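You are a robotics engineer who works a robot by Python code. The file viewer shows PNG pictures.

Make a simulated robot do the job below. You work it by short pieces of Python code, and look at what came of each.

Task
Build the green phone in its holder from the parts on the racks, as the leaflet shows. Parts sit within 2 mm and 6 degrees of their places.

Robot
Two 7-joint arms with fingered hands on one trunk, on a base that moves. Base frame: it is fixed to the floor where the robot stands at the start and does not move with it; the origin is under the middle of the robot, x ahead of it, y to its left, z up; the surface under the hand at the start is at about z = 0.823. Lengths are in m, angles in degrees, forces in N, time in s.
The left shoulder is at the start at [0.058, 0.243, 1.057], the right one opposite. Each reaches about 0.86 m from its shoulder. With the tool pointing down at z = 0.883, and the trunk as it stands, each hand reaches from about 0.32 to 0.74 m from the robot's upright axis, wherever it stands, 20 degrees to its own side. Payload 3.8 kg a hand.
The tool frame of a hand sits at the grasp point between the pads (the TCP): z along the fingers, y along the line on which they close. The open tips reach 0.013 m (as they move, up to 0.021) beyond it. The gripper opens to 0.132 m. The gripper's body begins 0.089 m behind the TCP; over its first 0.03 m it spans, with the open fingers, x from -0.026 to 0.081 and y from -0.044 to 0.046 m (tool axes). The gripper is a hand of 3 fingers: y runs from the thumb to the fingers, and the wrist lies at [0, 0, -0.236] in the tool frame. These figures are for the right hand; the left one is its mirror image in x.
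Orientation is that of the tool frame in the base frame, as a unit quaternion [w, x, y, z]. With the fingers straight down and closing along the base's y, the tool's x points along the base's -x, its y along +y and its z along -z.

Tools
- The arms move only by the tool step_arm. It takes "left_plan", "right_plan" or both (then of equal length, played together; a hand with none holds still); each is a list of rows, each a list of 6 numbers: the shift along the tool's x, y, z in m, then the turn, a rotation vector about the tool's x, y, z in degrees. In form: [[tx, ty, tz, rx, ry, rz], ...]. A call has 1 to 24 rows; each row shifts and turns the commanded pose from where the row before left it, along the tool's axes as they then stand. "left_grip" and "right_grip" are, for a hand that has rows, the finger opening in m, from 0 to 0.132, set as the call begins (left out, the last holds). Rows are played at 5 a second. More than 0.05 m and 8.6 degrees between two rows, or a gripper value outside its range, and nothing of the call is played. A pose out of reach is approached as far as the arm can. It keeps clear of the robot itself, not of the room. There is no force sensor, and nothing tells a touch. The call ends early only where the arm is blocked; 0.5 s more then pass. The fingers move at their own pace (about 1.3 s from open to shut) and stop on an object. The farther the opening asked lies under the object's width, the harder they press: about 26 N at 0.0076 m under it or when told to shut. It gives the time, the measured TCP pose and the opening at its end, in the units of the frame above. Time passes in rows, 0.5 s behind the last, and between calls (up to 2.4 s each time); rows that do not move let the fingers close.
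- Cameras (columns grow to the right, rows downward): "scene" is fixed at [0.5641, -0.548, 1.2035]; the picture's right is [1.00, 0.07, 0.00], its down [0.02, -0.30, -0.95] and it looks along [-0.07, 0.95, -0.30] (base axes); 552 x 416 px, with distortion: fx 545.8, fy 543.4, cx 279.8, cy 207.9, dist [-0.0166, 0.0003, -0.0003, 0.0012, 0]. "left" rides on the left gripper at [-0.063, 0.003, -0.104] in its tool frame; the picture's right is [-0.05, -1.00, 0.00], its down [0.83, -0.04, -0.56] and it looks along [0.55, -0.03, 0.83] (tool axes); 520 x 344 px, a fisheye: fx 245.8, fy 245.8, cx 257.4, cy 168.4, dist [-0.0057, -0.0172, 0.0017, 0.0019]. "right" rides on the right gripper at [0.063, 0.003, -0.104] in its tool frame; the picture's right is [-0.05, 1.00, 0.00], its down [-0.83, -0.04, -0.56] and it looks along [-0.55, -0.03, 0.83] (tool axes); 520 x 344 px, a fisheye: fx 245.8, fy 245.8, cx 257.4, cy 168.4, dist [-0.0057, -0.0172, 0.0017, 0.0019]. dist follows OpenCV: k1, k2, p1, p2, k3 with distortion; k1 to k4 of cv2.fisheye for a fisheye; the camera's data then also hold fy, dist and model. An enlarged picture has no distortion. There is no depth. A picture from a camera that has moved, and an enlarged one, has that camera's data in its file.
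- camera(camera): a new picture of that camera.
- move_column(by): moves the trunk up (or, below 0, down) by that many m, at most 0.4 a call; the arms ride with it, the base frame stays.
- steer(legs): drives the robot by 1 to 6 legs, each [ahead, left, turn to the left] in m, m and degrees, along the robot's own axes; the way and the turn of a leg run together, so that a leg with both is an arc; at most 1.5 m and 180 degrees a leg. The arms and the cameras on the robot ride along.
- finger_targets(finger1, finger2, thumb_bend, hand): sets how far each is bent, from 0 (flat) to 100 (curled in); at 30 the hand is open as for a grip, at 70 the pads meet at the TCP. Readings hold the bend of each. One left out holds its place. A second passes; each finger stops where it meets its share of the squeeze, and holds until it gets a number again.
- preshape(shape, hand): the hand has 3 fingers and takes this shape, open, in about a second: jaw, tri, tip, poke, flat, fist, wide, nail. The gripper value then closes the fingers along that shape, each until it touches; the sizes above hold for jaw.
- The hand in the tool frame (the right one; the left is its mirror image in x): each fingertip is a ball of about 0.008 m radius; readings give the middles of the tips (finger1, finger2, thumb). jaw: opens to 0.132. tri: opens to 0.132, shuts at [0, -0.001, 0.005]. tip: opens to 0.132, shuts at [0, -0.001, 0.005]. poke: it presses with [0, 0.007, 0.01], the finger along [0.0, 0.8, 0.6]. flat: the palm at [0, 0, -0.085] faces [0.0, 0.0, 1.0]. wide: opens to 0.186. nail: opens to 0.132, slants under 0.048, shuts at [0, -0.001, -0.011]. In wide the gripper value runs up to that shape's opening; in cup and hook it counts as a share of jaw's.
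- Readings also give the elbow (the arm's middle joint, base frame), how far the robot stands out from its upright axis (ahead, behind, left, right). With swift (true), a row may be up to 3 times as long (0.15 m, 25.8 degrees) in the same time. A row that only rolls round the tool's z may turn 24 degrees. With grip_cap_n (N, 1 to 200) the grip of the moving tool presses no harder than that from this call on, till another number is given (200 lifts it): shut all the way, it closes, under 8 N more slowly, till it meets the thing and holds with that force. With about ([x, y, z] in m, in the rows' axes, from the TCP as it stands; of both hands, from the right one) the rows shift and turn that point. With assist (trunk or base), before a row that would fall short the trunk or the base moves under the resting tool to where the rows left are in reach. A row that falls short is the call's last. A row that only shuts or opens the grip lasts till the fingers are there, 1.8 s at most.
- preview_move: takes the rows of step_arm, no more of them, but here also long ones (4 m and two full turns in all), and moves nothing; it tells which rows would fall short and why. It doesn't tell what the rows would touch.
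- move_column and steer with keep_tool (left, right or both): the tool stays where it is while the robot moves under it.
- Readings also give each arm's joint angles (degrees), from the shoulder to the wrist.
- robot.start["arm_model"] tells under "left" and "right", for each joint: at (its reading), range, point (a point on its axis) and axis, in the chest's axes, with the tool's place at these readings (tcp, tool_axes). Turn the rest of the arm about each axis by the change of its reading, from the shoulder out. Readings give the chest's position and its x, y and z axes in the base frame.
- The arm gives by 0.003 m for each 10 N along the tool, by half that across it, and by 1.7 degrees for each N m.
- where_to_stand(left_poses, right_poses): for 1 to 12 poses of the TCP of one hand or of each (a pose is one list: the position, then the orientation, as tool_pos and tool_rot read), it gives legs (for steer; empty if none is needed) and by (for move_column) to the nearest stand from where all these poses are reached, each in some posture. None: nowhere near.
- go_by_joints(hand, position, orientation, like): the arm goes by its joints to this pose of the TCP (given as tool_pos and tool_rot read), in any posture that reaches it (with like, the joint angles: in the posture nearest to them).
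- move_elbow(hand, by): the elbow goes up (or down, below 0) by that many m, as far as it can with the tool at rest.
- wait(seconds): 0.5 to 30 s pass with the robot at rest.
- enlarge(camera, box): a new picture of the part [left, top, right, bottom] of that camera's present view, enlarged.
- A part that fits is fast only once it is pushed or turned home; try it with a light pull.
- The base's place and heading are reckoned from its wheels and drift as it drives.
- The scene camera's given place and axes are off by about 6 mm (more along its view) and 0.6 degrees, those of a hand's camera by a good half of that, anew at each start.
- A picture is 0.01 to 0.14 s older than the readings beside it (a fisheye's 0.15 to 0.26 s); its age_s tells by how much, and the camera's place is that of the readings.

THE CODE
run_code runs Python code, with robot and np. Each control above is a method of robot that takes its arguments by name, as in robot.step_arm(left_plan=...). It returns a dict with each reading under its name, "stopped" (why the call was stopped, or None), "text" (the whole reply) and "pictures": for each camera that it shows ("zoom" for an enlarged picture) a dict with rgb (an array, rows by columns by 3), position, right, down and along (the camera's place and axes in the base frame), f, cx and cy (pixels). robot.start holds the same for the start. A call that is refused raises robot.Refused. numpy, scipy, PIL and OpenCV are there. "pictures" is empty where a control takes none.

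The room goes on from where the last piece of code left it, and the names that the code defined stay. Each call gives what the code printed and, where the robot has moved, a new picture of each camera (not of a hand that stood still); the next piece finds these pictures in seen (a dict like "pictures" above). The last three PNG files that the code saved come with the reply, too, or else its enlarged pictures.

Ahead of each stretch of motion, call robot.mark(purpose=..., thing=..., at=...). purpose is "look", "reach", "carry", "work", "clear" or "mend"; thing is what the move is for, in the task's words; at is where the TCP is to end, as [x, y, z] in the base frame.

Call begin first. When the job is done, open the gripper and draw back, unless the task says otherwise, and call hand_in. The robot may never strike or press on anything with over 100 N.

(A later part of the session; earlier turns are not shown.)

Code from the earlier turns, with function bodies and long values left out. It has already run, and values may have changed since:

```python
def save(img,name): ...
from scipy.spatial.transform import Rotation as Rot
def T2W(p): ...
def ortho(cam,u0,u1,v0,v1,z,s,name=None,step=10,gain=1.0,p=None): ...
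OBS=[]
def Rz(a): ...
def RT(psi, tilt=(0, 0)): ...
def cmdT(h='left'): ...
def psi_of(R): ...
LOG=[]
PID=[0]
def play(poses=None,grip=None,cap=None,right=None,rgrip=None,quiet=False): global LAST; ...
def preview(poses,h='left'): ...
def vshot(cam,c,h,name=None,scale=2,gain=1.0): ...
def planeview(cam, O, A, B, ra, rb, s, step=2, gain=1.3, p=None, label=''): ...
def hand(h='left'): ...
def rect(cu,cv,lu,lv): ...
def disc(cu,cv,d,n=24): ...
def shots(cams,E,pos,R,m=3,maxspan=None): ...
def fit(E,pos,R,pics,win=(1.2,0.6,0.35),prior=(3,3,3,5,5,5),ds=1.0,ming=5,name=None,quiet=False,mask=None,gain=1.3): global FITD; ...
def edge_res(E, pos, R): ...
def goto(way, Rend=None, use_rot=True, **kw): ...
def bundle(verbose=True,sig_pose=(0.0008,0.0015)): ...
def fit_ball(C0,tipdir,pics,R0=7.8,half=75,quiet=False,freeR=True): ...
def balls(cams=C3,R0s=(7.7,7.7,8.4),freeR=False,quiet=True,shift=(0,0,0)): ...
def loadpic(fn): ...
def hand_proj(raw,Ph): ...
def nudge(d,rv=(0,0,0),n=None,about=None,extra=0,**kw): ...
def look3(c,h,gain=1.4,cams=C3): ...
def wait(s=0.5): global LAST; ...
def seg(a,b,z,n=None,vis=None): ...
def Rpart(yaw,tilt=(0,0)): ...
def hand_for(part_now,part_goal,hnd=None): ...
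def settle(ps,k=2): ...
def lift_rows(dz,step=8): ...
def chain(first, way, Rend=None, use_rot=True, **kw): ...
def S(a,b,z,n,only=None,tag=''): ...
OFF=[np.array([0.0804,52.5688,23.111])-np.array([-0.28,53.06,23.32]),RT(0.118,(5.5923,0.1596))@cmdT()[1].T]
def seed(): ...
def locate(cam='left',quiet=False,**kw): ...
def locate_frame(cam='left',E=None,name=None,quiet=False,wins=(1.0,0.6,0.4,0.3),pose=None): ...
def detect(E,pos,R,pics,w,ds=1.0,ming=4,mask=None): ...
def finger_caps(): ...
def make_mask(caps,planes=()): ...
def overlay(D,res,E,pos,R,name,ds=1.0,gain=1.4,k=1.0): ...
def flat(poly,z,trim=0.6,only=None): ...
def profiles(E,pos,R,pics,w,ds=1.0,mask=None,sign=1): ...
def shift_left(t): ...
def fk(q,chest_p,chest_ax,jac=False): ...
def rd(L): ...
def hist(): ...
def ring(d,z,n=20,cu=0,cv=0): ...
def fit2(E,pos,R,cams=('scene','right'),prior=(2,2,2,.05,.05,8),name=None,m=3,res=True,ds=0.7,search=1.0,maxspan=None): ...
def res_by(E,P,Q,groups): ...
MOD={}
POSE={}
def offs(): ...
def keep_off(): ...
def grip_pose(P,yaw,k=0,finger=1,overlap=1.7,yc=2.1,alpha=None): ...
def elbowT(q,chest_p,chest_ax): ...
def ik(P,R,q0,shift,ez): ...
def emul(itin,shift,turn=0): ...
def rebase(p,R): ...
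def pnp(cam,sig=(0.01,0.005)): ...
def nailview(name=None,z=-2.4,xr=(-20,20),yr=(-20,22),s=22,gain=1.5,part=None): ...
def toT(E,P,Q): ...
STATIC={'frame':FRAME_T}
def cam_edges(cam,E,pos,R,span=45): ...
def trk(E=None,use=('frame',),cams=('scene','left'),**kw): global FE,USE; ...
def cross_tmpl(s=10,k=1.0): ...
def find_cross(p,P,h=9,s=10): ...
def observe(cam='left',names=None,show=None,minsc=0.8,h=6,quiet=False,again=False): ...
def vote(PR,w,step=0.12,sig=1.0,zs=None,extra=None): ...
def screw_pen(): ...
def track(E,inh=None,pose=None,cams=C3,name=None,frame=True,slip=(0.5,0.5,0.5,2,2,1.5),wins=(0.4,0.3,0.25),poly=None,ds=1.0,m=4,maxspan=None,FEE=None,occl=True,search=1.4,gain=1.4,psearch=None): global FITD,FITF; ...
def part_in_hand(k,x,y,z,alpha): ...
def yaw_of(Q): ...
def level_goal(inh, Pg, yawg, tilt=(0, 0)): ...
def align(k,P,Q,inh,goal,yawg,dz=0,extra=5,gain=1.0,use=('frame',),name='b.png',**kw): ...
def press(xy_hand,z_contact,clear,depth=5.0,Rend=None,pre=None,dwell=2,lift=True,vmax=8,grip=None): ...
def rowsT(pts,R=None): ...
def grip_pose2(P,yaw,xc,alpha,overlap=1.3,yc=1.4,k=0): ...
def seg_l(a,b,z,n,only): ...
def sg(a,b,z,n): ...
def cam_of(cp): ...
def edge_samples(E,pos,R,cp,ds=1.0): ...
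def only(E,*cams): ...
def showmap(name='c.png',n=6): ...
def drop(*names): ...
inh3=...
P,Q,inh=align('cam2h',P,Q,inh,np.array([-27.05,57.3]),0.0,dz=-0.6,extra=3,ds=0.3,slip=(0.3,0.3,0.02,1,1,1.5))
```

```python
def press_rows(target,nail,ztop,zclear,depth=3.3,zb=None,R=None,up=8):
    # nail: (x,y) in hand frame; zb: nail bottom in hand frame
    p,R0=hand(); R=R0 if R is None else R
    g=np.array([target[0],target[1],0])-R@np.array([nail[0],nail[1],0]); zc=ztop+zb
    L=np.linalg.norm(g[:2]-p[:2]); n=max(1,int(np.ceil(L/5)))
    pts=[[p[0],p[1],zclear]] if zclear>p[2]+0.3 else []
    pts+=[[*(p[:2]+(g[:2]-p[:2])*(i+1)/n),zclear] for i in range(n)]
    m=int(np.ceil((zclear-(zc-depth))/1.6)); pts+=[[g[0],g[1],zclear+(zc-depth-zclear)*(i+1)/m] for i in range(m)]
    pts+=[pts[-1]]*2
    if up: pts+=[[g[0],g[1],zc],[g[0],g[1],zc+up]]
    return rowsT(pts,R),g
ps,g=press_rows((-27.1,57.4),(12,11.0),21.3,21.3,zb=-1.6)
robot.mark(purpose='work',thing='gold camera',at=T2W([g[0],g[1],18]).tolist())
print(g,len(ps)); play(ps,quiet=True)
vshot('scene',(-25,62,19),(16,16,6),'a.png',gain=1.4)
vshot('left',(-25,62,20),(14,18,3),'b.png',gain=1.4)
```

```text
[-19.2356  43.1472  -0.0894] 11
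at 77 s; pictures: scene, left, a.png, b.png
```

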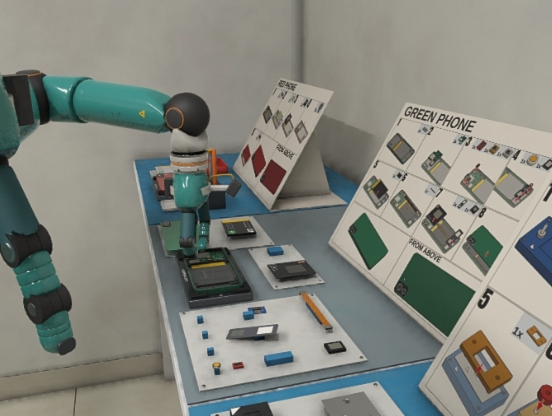

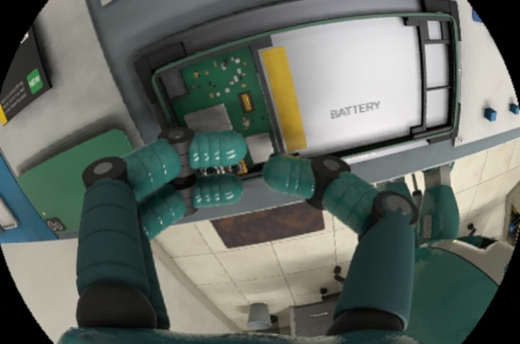

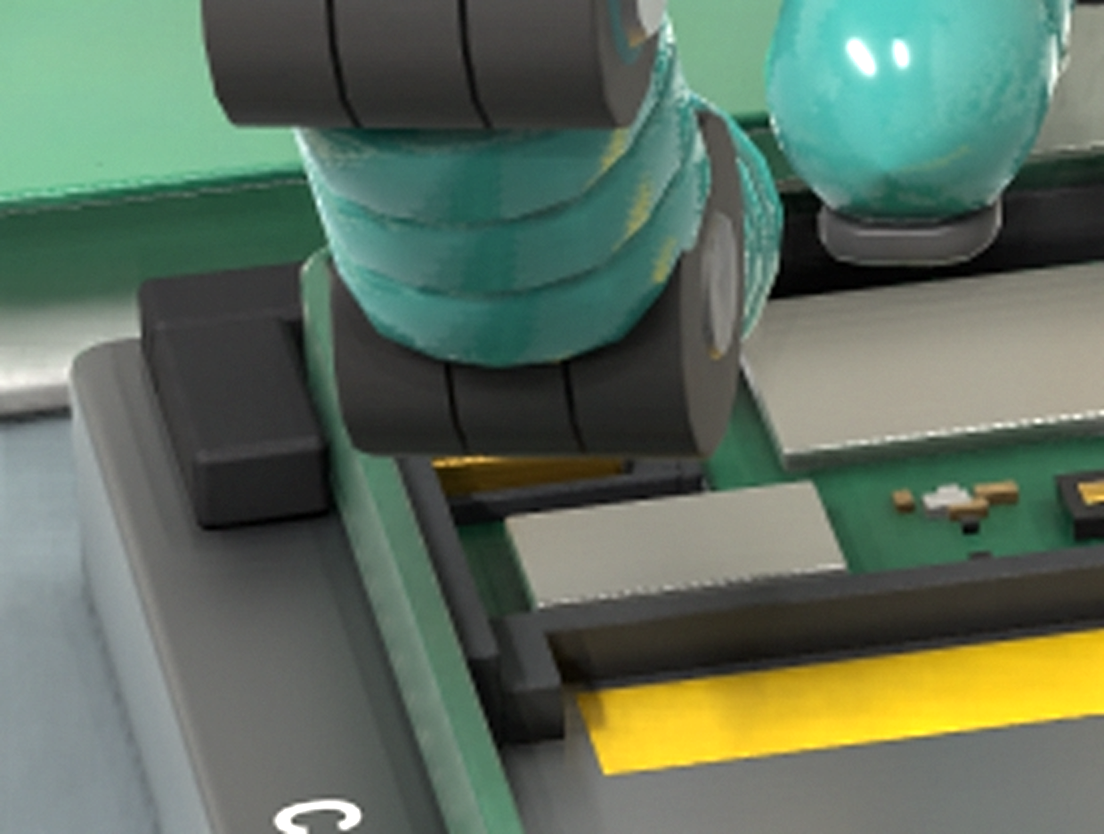

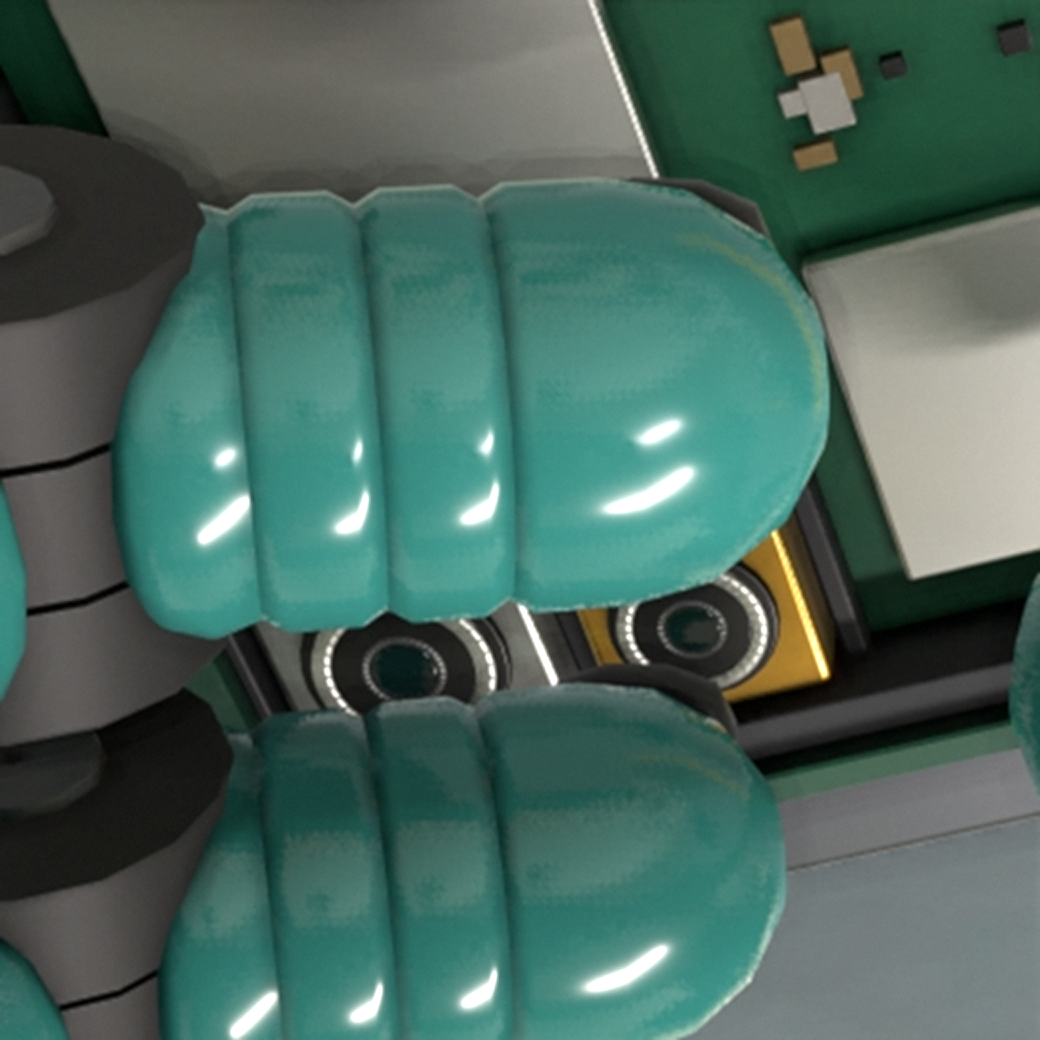

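```python
def set_off(d,rv=(0,0,0)): OFF[0]=np.array(d,float); OFF[1]=Rot.from_rotvec(np.radians(rv)).as_matrix()
def off_now(): return OFF[0].round(2),np.degrees(Rot.from_matrix(OFF[1]).as_rotvec()).round(2)
print(off_now()); OFFTOP=off_now()
set_off([-0.6,-0.1,0.4],[-0.1,0,0.05])
Pe,Qe=POSE['ear']
def pinch_pose(P,yaw,inh_xyz,alpha):
    R=RT(yaw+alpha); return np.array(P)-R@np.array(inh_xyz),R
G,RG=pinch_pose([Pe[0],Pe[1],6.4],yaw_of(Qe),(-5.7,1.6,-3.6),8)
print(G,psi_of(RG))
robot.mark(purpose='reach',thing='red earpiece',at=T2W(G).tolist())
ps=goto([[-19,30,34],[G[0],G[1]+14,32],G+[0,0,16]],RG,vmax=44,rnd=14,rot_span=(0.1,0.85))
ps=chain(ps,[G+[0,0,4.0]],n=3)
print(len(ps),preview(ps)); play(settle(ps,5),quiet=True)
observe('left',show='c.png'); locate('left'); keep_off()
del STATIC['cam2']
P,Q,inh,pics=trk(MOD['ear'],pose=POSE['ear'],use=['frame','motor','spk'],slip=(0.3,0.3,0.1,.1,.1,1),name='b.png',ds=0.5); keep_off(); hist()
nailview('a.png',yr=(-16,18),xr=(-22,12),s=26,gain=1.5)
```

```text
(array([ 0.08, -0.69, -1.32]), array([-0.16,  0.35, -0.3 ]))
[ -18.2679 -262.1902    2.8   ] 7.084899884479145
12 every row is in reach
left fingertips at the last pose, as now bent (base frame): [[0.472, 0.015, 0.842], [0.45, 0.005, 0.841], [0.473, -0.012, 0.843]]
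left [('s1', [-3.63, -3.15])]
left located by ['s1'] res [0.] vs seed [ 0.01 -0.04  0.01] [0.36 0.21 0.44]
  vote hand [-0.08 -0.2   0.52] 0.21  vote part [ 0.04  0.16 -0.32] 0.45
PART [ -12.66 -259.8     6.62] yaw -0.73 tilt [-0.   -0.01] [('left', 82, 74)] slip [ 0.14  0.1   0.01  0.01 -0.02  0.19] in hand [-6.53  2.42  0.35]
HAND [ -18.85 -263.      6.98] psi 6.98 [-0.12  0.  ] -cmd [-1.19 -0.91  0.58] vs seed [-0.24 -0.3   0.41] map 34 27 ['s1']
cmd step [   2.15 -315.74  -14.9 ] true step [   0.94 -315.63  -12.92] dq [  0.7  56.3   1.9  -1.8   5.5 -16.9  76.1]
at 80 s; pictures: scene, left, c.png, b.png, a.png
```

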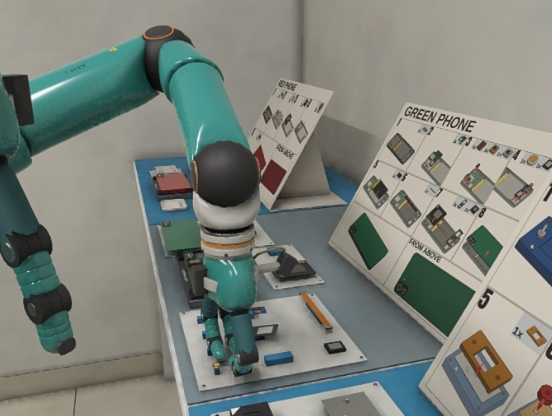

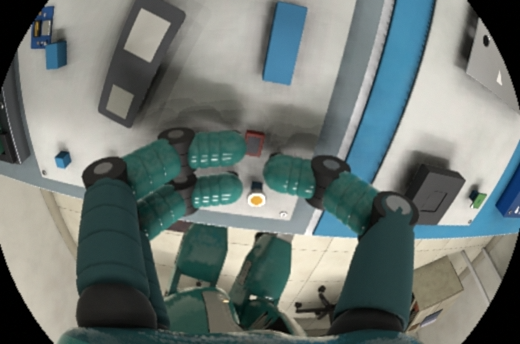

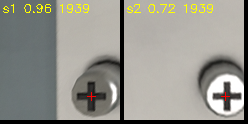

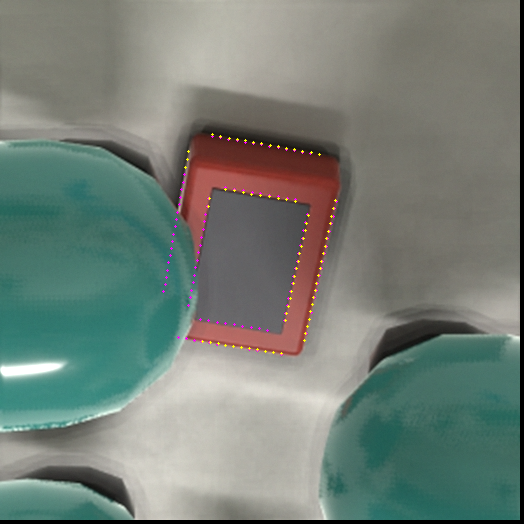

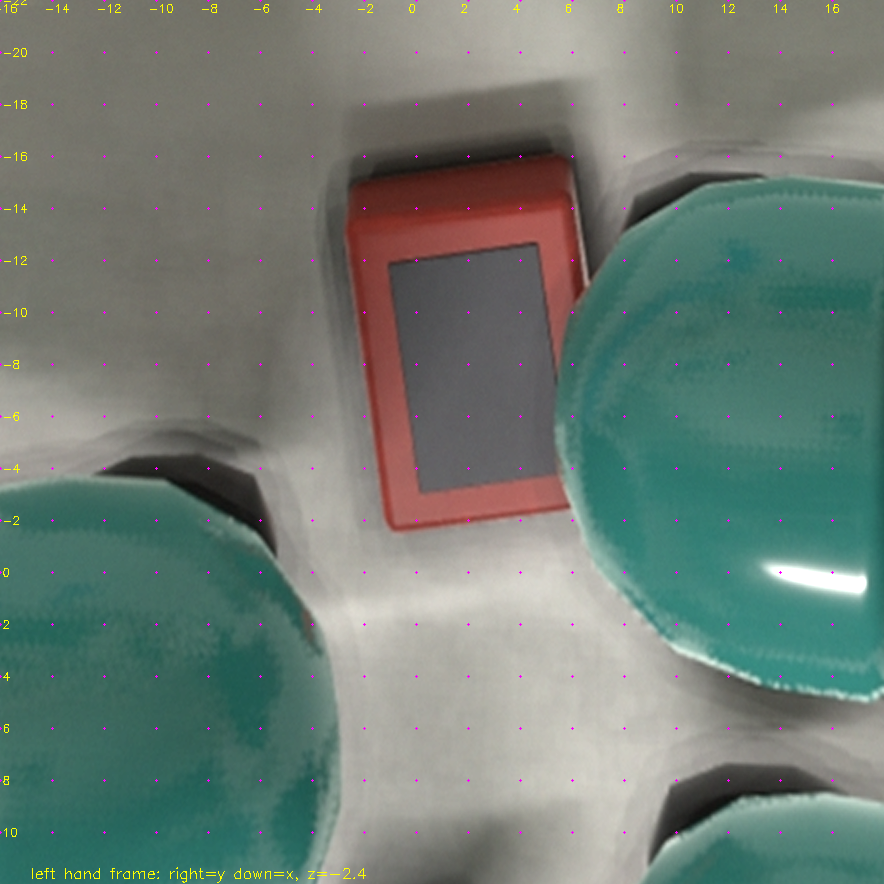

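```python
observe('left',names=['s2'],again=True,minsc=0.65)
for it in range(2):
    trk(use=['frame','ear','motor','spk'],search=0.5); keep_off()
showmap('c.png')
p,R=hand(); print(R.T@(Pe-p))
```

```text
left [('s2', [-0.16, -0.04])]
  vote hand [-0.14 -0.02 -0.02] 0.4
HAND [ -18.98 -263.08    6.84] psi 6.93 [-0.04 -0.09] -cmd [-1.31 -0.99  0.44] vs seed [-0.12 -0.08 -0.14] map 75 58 ['s1', 's2']
  vote hand [-0.14 -0.02 -0.14] 0.45
HAND [ -19.   -263.09    6.83] psi 6.92 [-0.02 -0.15] -cmd [-1.34 -1.    0.43] vs seed [-0.03 -0.01 -0.01] map 74 64 ['s1', 's2']
[ -12. -261.    6.] 39 med 0.03 mad 0.07
[ -39. -266.   15.] 35 med 0.01 mad 0.05
[-6.5327  2.4203  0.2279]
at 80 s; pictures: c.png
```

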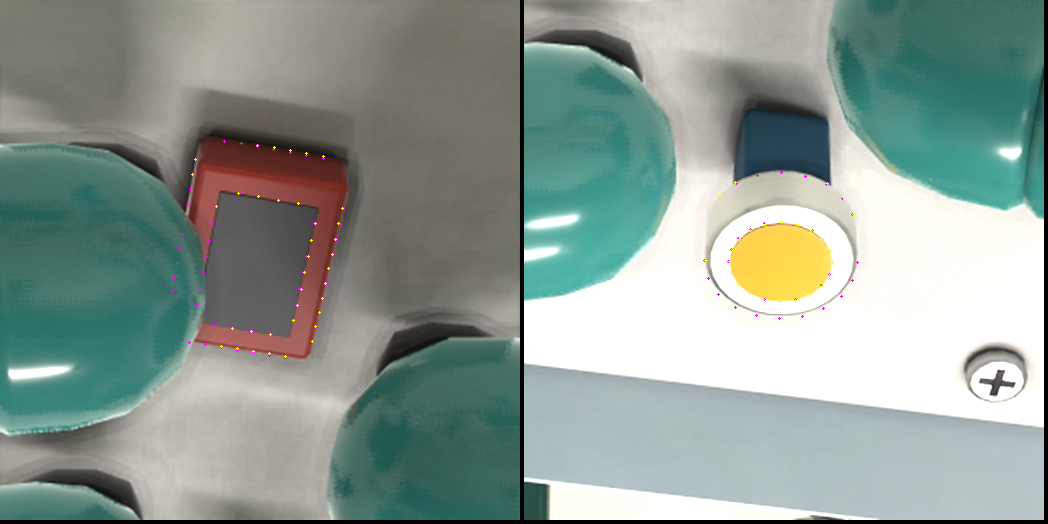

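```python
G,RG=pinch_pose([Pe[0],Pe[1],6.4],yaw_of(Qe),(-5.7,1.4,-3.6),8)
ps=goto([G+[0,0,2.8],G],RG,n=2,ease=False,rnd=1)
play(settle(ps,3),quiet=True)
def loc(names=None,minsc=0.65,show=None,lim=2.0):
    seed(); n=len(OBS); observe('left',names=names,minsc=0.8,quiet=True,again=True); locate('left',True)
    if not any(o['cam']=='left' and o['pid']==PID[0] for o in OBS): seed()
    got=observe('left',names=names,minsc=minsc,quiet=True,again=True,show=show)
    bad=[k for k,d in got if np.linalg.norm(d)>lim]; drop(*bad)
    print('weak screws',got,'dropped',bad); locate('left'); keep_off()
loc(['s1','s2'])
for it in range(2):
    trk(use=['frame','ear','motor','spk'],search=0.8); keep_off()
hist(); p,R=hand(); print(R.T@(Pe-p),G)
nailview('a.png',yr=(-16,18),xr=(-22,12),s=26,gain=1.5)
```

```text
weak screws [] dropped []
left located by ['s1', 's2'] res [0. 0.] vs seed [ 0.01  0.01 -0.11] [ 0.21 -0.06 -1.08]
  vote hand [-0.08 -0.08  0.04] 0.36
HAND [ -17.82 -262.17    3.64] psi 6.92 [-0.01 -0.08] -cmd [-0.86 -1.18  1.27] vs seed [-0.17 -0.1  -0.04] map 80 61 ['s1', 's2']
  vote hand [-0.08  0.04  0.04] 0.38
HAND [ -17.84 -262.18    3.64] psi 6.90 [ 0.01 -0.14] -cmd [-0.88 -1.19  1.27] vs seed [-0.02 -0.01  0.  ] map 78 64 ['s1', 's2']
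cmd step [ 0.71  1.1  -4.03] true step [ 1.02  0.82 -3.33] dq [-0.3  0.1 -0.3 -0.1 -0.3 -0.4 -0.2]
[-5.2735  1.6639 -2.9575] [ -18.2926 -261.9917    2.8   ]
at 82 s; pictures: scene, left, a.png
```

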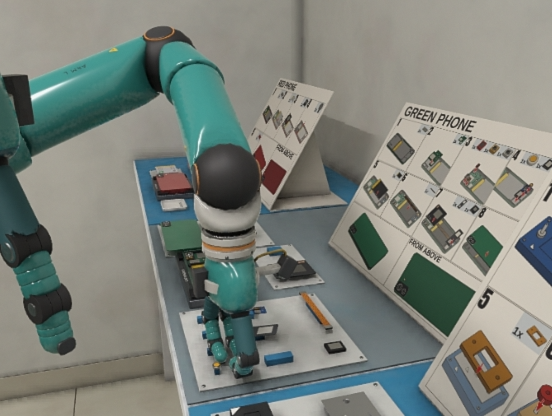

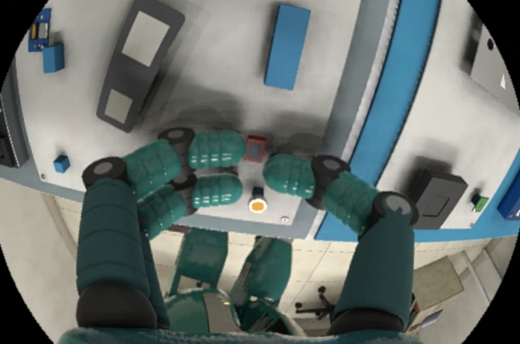

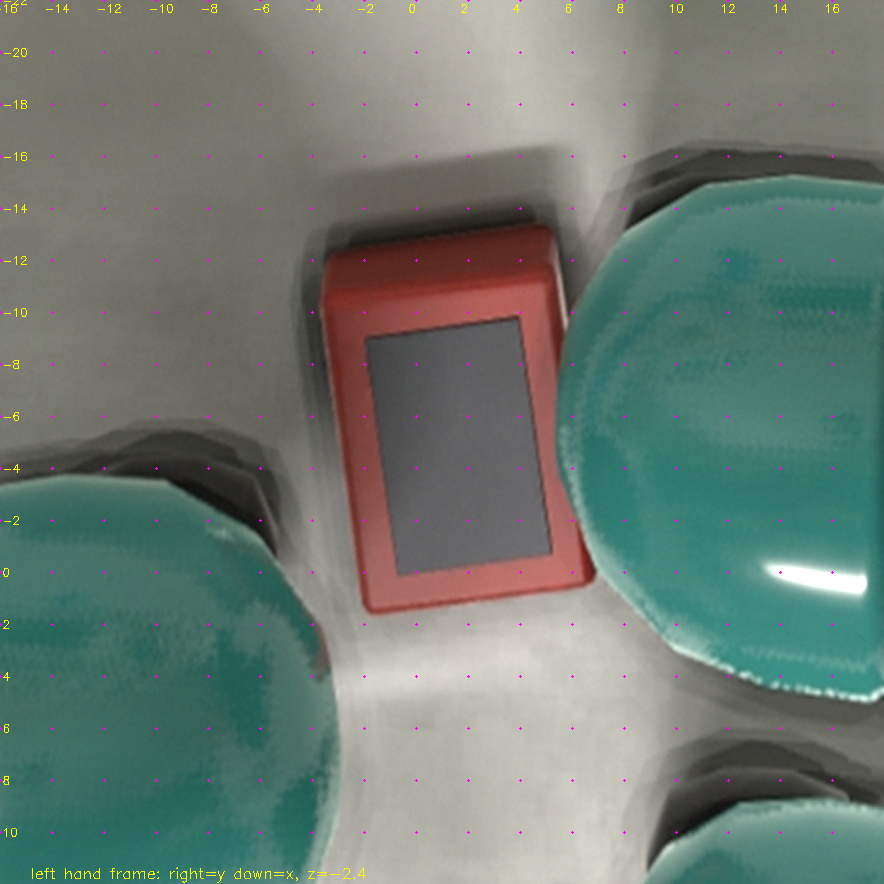

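```python
nudge([-0.35,0.2,-0.85],n=1,extra=5,grip=0,cap=4)
loc(['s1','s2'])
P,Q,inh,pics=trk(MOD['ear'],pose=POSE['ear'],use=['frame','motor','spk'],slip=(0.6,0.6,0.05,1,1,4),name='b.png',ds=0.5,search=0.8,occl=False,cams=['left']); keep_off(); hist()
nailview('a.png',yr=(-16,18),xr=(-22,12),s=26,gain=1.5,z=-3.6)
```

```text
left t 83.3 meas [ -19.61 -263.53    2.89] psi 6.97 tilt [-0.31  0.27] | cmd [ -17.31 -260.79    1.52] psi 7.20 | w 0.0002 stopped None
   tips [[-11.8, 5.1, -11.6], [11.7, 4.5, -11.4], [-0.3, -6.2, -12.2]] bend [76.0, 76.0, 88.0] q [-45.9, 140.3, 71.0, 121.3, -78.6, 66.7, 6.5]
weak screws [] dropped []
left located by ['s1', 's2'] res [0. 0.] vs seed [-0.01 -0.02  0.  ] [ 0.16 -0.21  0.31]
  vote hand [ 0.04  0.28 -0.08] 0.31  vote part [0.52 0.04 0.16] 0.16
PART [ -12.2  -259.94    6.61] yaw -3.04 tilt [-0.47 -0.6 ] [('left', 51, 38)] slip [ 0.61 -0.04 -0.01 -0.45 -0.62 -2.13] in hand [-6.03  1.39 -4.06]
HAND [ -18.   -262.05    2.53] psi 6.99 [-0.07 -0.16] -cmd [-0.69 -1.26  1.01] vs seed [0.12 0.14 0.13] map 34 13 ['s1', 's2']
cmd step [-0.35  0.2  -0.85] true step [-0.16  0.13 -1.11] dq [ 0.   0.  -0.1  0.  -0.2 -0.2  0.2]
at 83 s; pictures: scene, left, b.png, a.png
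```

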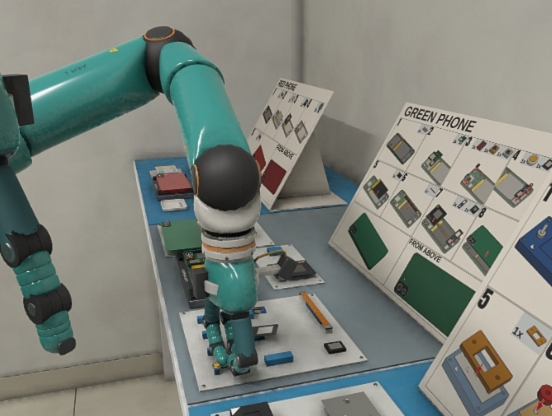

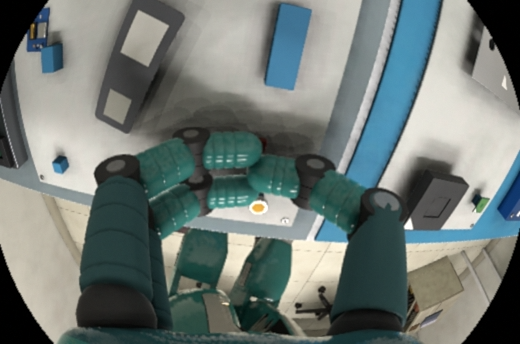

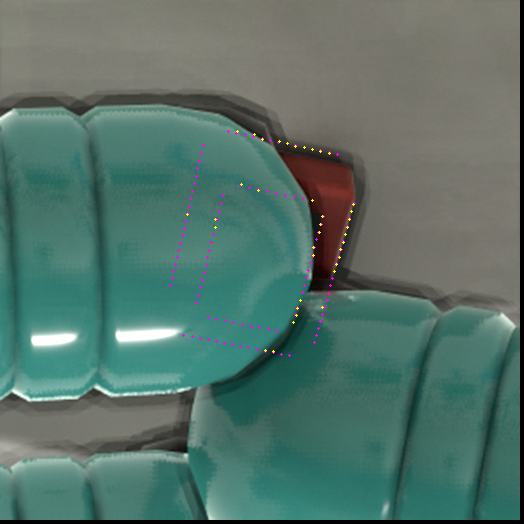

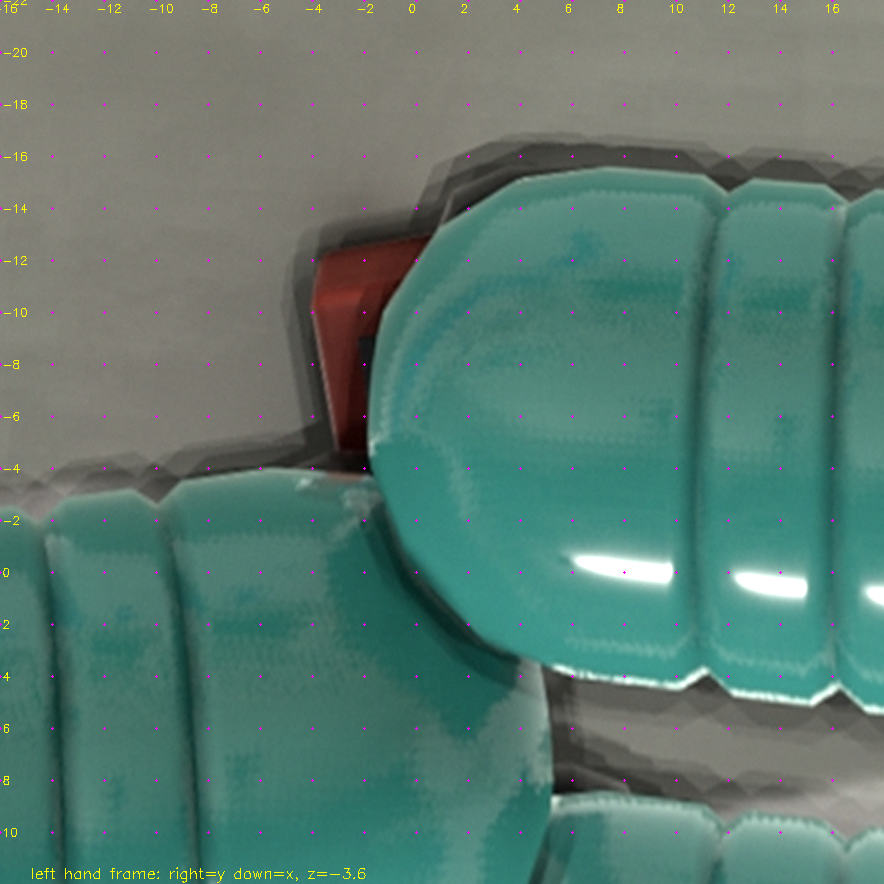

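```python
locate('right')
vshot('scene',(-14,-260,7),(16,16,8),'a.png',gain=1.5)
vshot('right',(-14,-260,7),(14,14,8),'b.png',gain=1.6)
for e in MOD['ear']: print(e)
```

```text
right located by ['s1', 's2', 's3', 'h1'] res [0.02 0.01 0.   0.02] vs seed [-0. -0.  0.] [-0.03  0.01  0.07]
{'a': array([ 6.2 , -3.55]), 'b': array([6.2 , 3.55]), 'n': array([ 1., -0.,  0.]), 'z0': -3.3, 'z1': 0}
{'a': array([5.2 , 4.55]), 'b': array([-5.2 ,  4.55]), 'n': array([0., 1., 0.]), 'z0': -3.3, 'z1': 0}
{'a': array([-6.2 ,  3.55]), 'b': array([-6.2 , -3.55]), 'n': array([-1., -0.,  0.]), 'z0': -3.3, 'z1': 0}
{'a': array([-5.2 , -4.55]), 'b': array([ 5.2 , -4.55]), 'n': array([ 0., -1.,  0.]), 'z0': -3.3, 'z1': 0}
{'a': array([ 4.6, -2.4]), 'b': array([4.6, 2.4]), 'n': array([ 1., -0.,  0.]), 'z0': 0.05, 'z1': 0.05, 'only': None}
{'a': array([4., 3.]), 'b': array([-4.,  3.]), 'n': array([0., 1., 0.]), 'z0': 0.05, 'z1': 0.05, 'only': None}
{'a': array([-4.6,  2.4]), 'b': array([-4.6, -2.4]), 'n': array([-1., -0.,  0.]), 'z0': 0.05, 'z1': 0.05, 'only': None}
{'a': array([-4., -3.]), 'b': array([ 4., -3.]), 'n': array([ 0., -1.,  0.]), 'z0': 0.05, 'z1': 0.05, 'only': None}
at 83 s; pictures: a.png, b.png
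```

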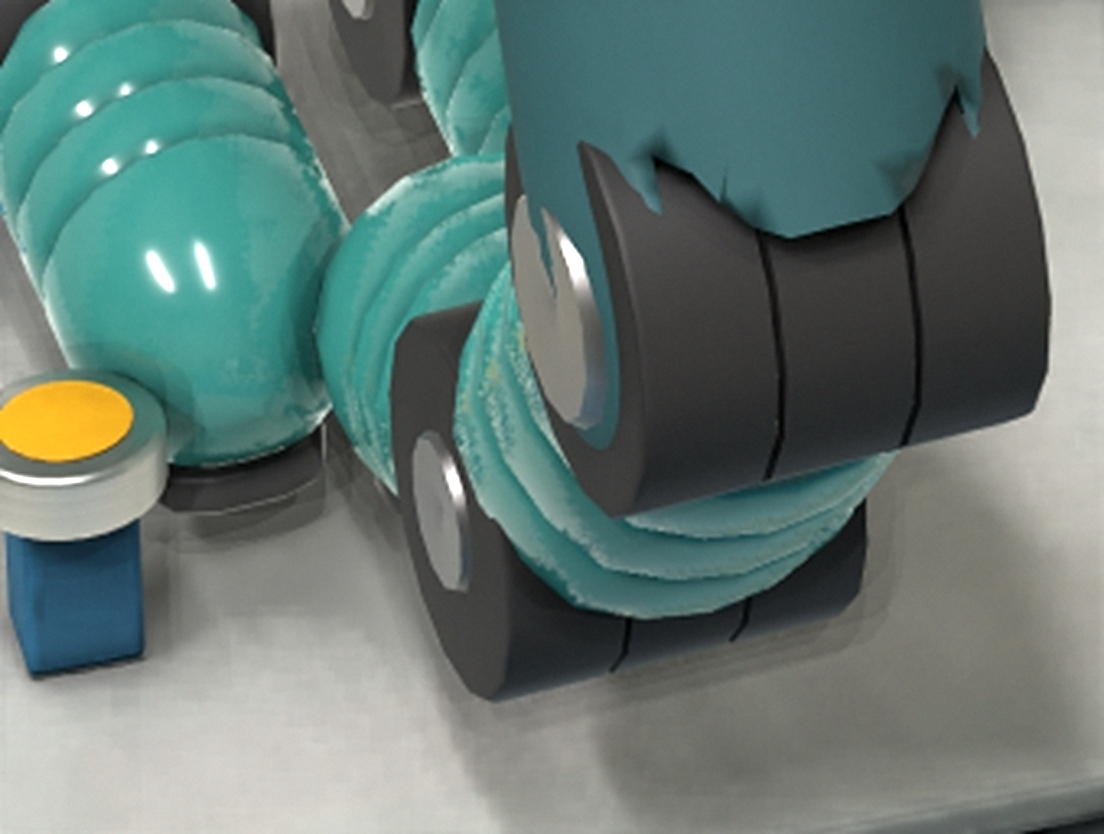

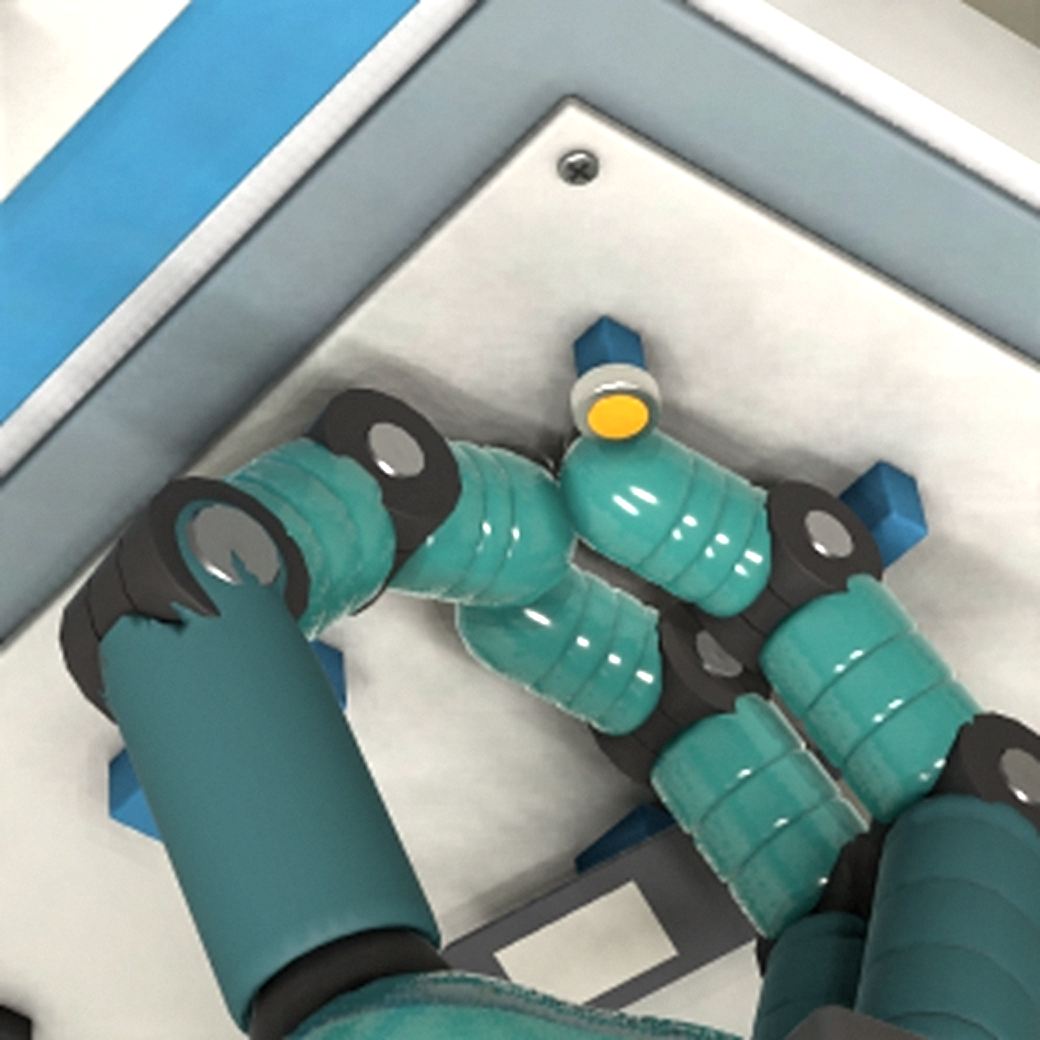

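```python
p,R=hand(); ex,ey,ez=R.T
O=p+ey*1.0; O[2]=0
im=planeview('scene',O,-ex,[0,0,-1],(-24,4),(-22,2),36,step=2,gain=1.5,label='plane y=1: right=-x, down=-z(table)'); save(im,'a.png')
nailview('b.png',yr=(-14,18),xr=(-4,26),s=28,gain=1.6,z=-2.4)
for l in LOG[-3:]: print(l[0],l[2]['t'],{k:v for k,v in l[2].items() if k.startswith('left') and k not in('left_joint angles',)})
```

```text
44 80.4 {'left_tool_pos': [0.4664, -0.0014, 0.8303], 'left_tool_rot': [-0.002, -0.239, 0.971, -0.003], 'left_width': 0.0078, 'left_shape': 'nail', 'left_bend': [73.0, 72.0, 58.0], 'left_fingertips': [[-0.0115, 0.011, -0.0106], [0.0119, 0.0129, -0.0101], [-0.0002, -0.0123, -0.0129]], 'left_elbow': [0.3391, 0.25, 1.1745], "left joints allow a turn about the tool's z of": [180.0, -170.0]}
45 81.5 {'left_tool_pos': [0.4662, 0.0006, 0.8269], 'left_tool_rot': [-0.002, -0.239, 0.971, -0.002], 'left_width': 0.0084, 'left_shape': 'nail', 'left_bend': [73.0, 73.0, 58.0], 'left_fingertips': [[-0.0115, 0.011, -0.0106], [0.0122, 0.0122, -0.011], [-0.0002, -0.0123, -0.0129]], 'left_elbow': [0.3394, 0.248, 1.1758], "left joints allow a turn about the tool's z of": [180.0, -170.0]}
46 83.3 {'left_tool_pos': [0.4671, 0.0007, 0.8255], 'left_tool_rot': [-0.002, -0.239, 0.971, -0.003], 'left_width': 0.0002, 'left_shape': 'nail', 'left_bend': [76.0, 76.0, 88.0], 'left_fingertips': [[-0.0118, 0.0051, -0.0116], [0.0117, 0.0045, -0.0114], [-0.0003, -0.0062, -0.0122]], 'left_elbow': [0.3412, 0.2504, 1.1711], "left joints allow a turn about the tool's z of": [180.0, -170.0]}
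at 83 s; pictures: a.png, b.png
```

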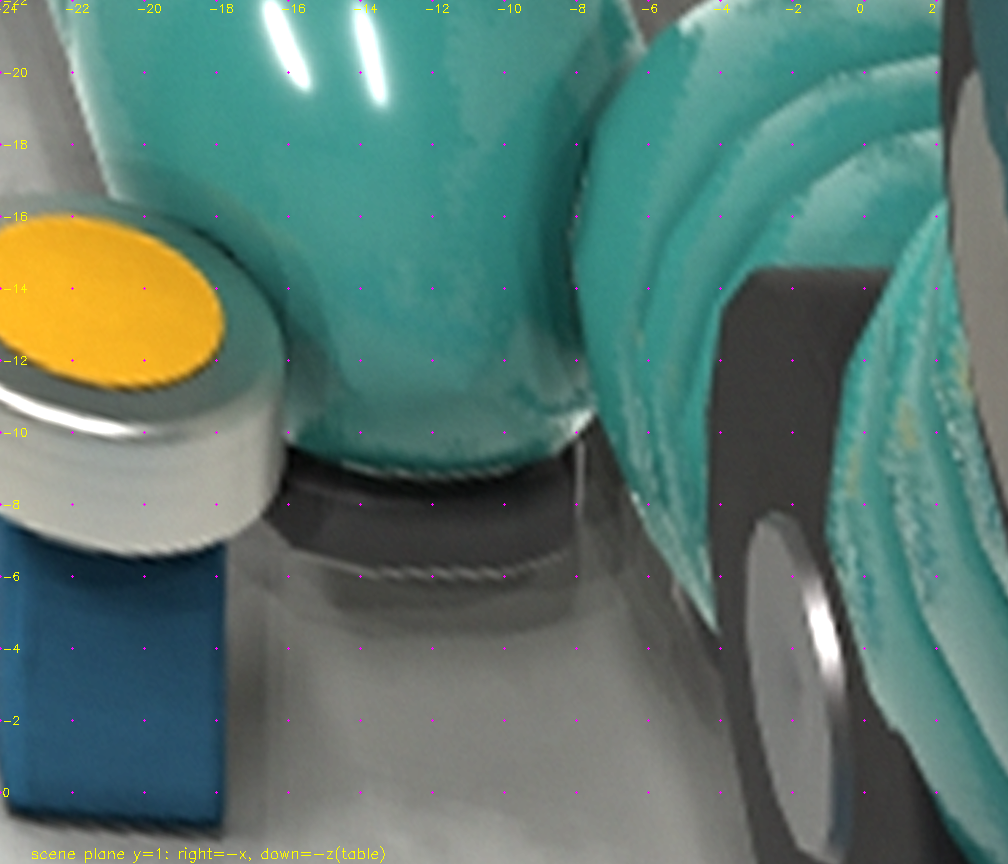

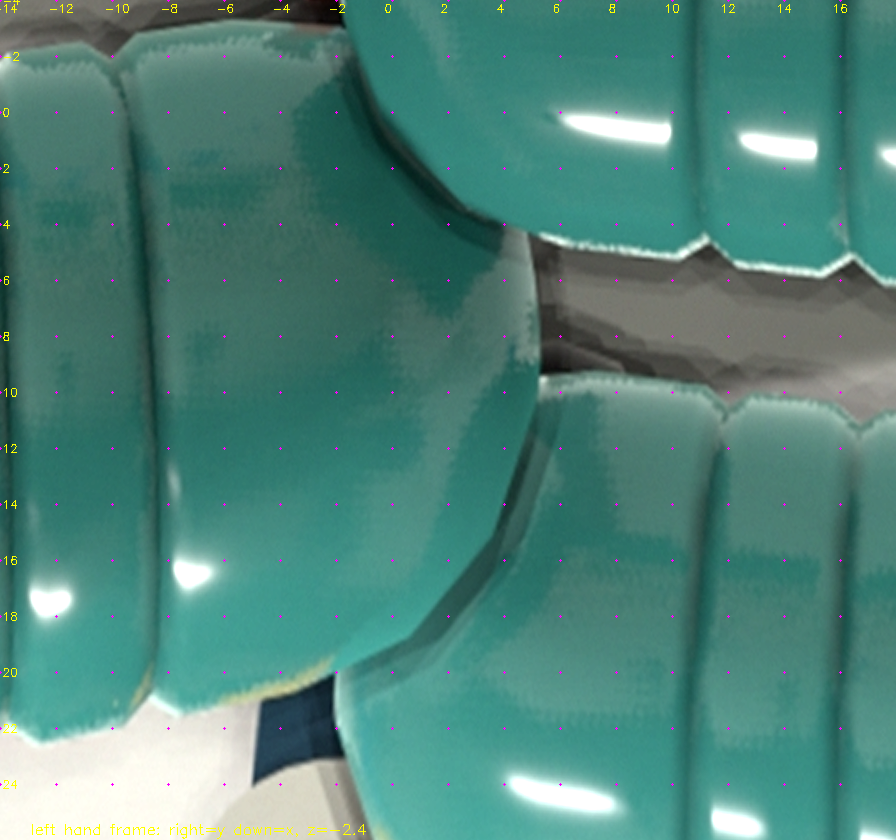

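```python
robot.mark(purpose='mend',thing='red earpiece',at=T2W([-18.3,-262,1.0]).tolist())
c,Rc=cmdT()
ps=[(c+[0,0,0.3],Rc)]*3+[(c+[-0.2,0,-0.6],Rc),(c+[-0.2,0,-1.6],Rc)]
play(settle(ps,3),grip=8,cap=200)
loc(['s1','s2'])
P,Q,inh,pics=trk(MOD['ear'],pose=POSE['ear'],use=['frame','motor','spk'],slip=(0.6,0.6,0.05,.1,.1,4),name='b.png',ds=0.5,search=0.8,cams=['left']); keep_off(); hist()
nailview('a.png',yr=(-16,18),xr=(-22,12),s=26,gain=1.5,z=-2.4)
p,R=hand(); ex,ey,ez=R.T; O=p+ey*8.6; O[2]=0
im=planeview('scene',O,-ex,[0,0,-1],(-24,4),(-22,2),36,step=2,gain=1.5,label='plane y=8.6'); save(im,'c.png')
```

```text
left t 85.7 meas [ -19.78 -263.15    3.39] psi 6.85 tilt [0.01 0.11] | cmd [ -17.51 -260.79   -0.08] psi 7.20 | w 0.0084 stopped None
   tips [[-12.7, 12.1, -10.4], [12.7, 11.6, -10.7], [-0.3, -12.8, -12.0]] bend [72.0, 73.0, 58.0] q [-45.8, 140.4, 71.0, 121.2, -78.4, 67.0, 6.3]
weak screws [('s1', [0.7, -3.0])] dropped ['s1']
left located by ['s2'] res [0.] vs seed [ 0.06  0.01 -0.01] [-0.13  1.3  -0.2 ]
  vote hand [0.64 0.4  0.52] 0.38  vote part [-0.08 -0.8  -0.08] 0.27
PART [ -12.75 -260.86    6.62] yaw -3.11 tilt [ 0.01 -0.03] [('left', 116, 97)] slip [ 0.06 -0.96  0.01  0.02 -0.04 -2.19] in hand [-5.57  0.11 -3.71]
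HAND [ -18.27 -261.66    2.91] psi 7.03 [-0.12 -0.08] -cmd [-0.76 -0.86  2.99] vs seed [1.01 0.44 1.02] map 36 28 ['s2']
cmd step [-0.2 -0.  -1.6] true step [-0.27  0.39  0.38] dq [ 0.1  0.1  0.  -0.1  0.2  0.3 -0.2]
at 86 s; pictures: scene, left, b.png, a.png, c.png
```

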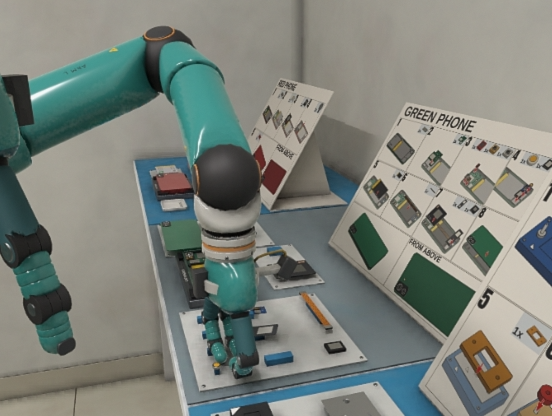

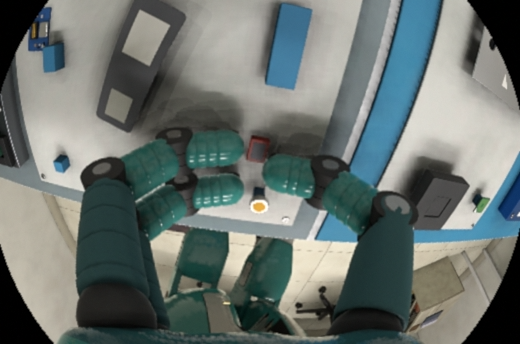

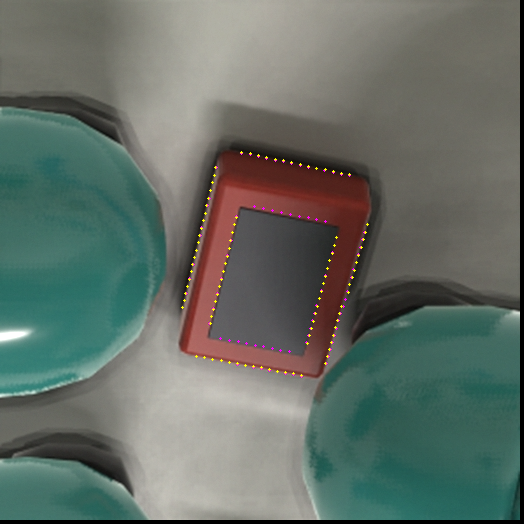

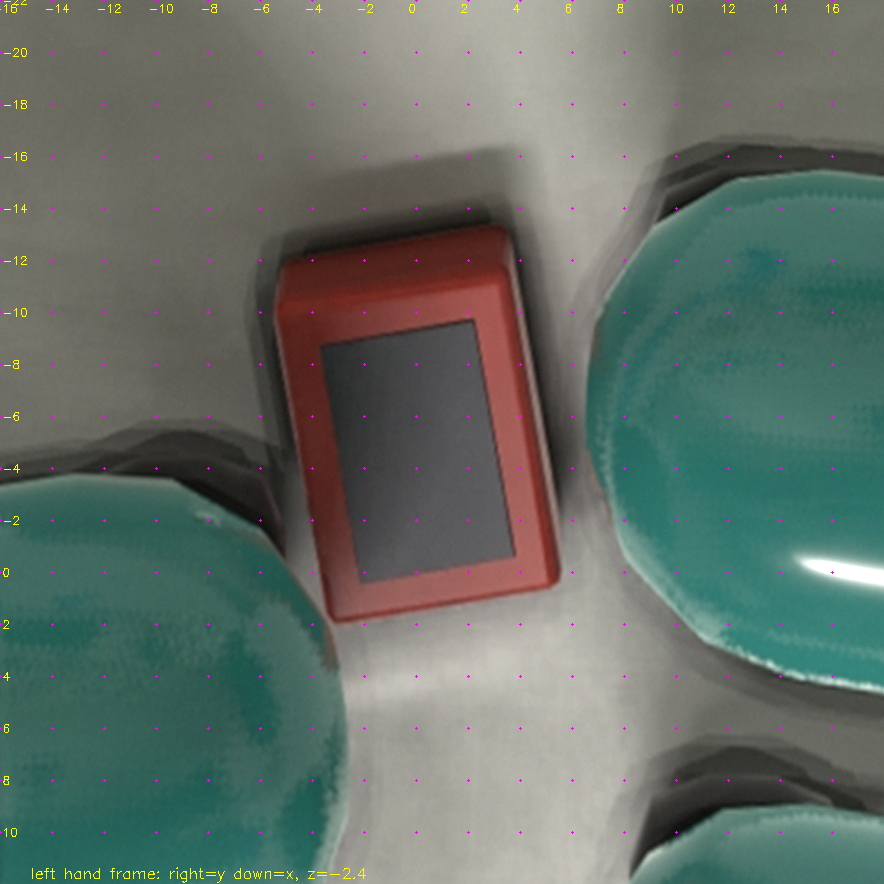

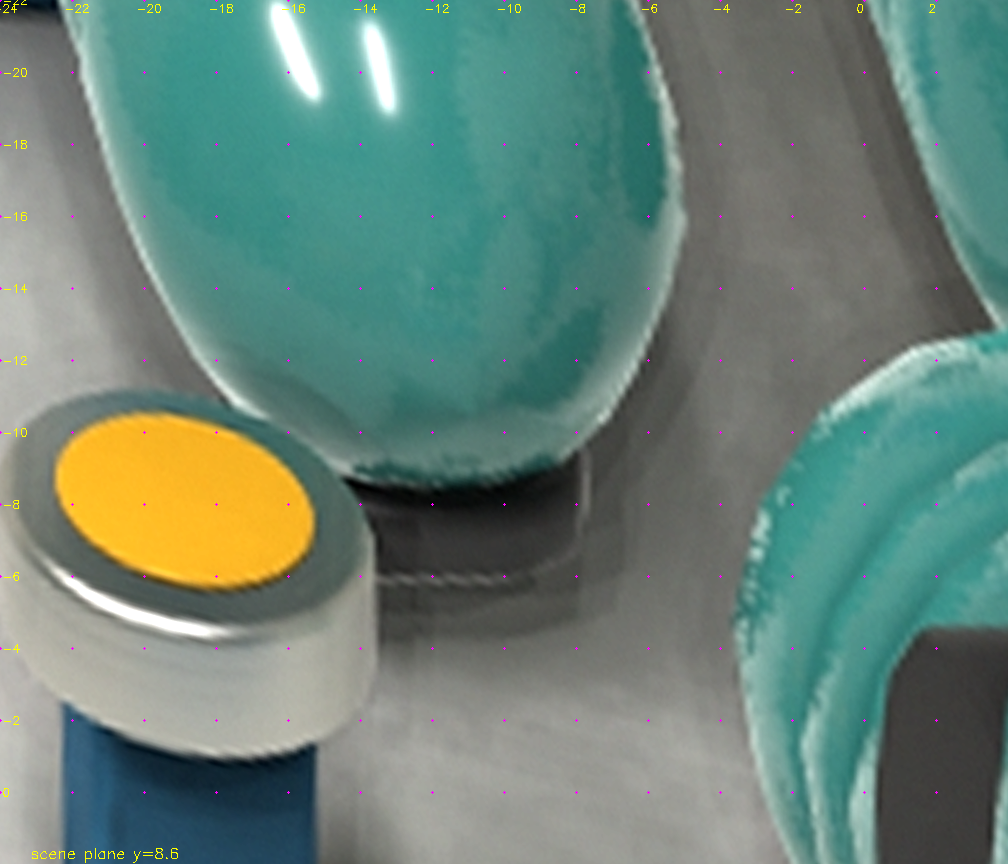

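```python
locate('right')
vshot('right',(-30,-235,10),(14,14,8),'a.png',gain=1.6)
vshot('scene',(-30,-235,12),(18,18,10),'b.png',gain=1.6)
vshot('left',(-22,-228,10),(26,22,6),'c.png',gain=1.4)
```

```text
right located by ['s1', 's2', 's3', 'h1'] res [0. 0. 0. 0.] vs seed [-0.01  0.01  0.  ] [0.15 0.12 0.06]
at 86 s; pictures: a.png, b.png, c.png
```

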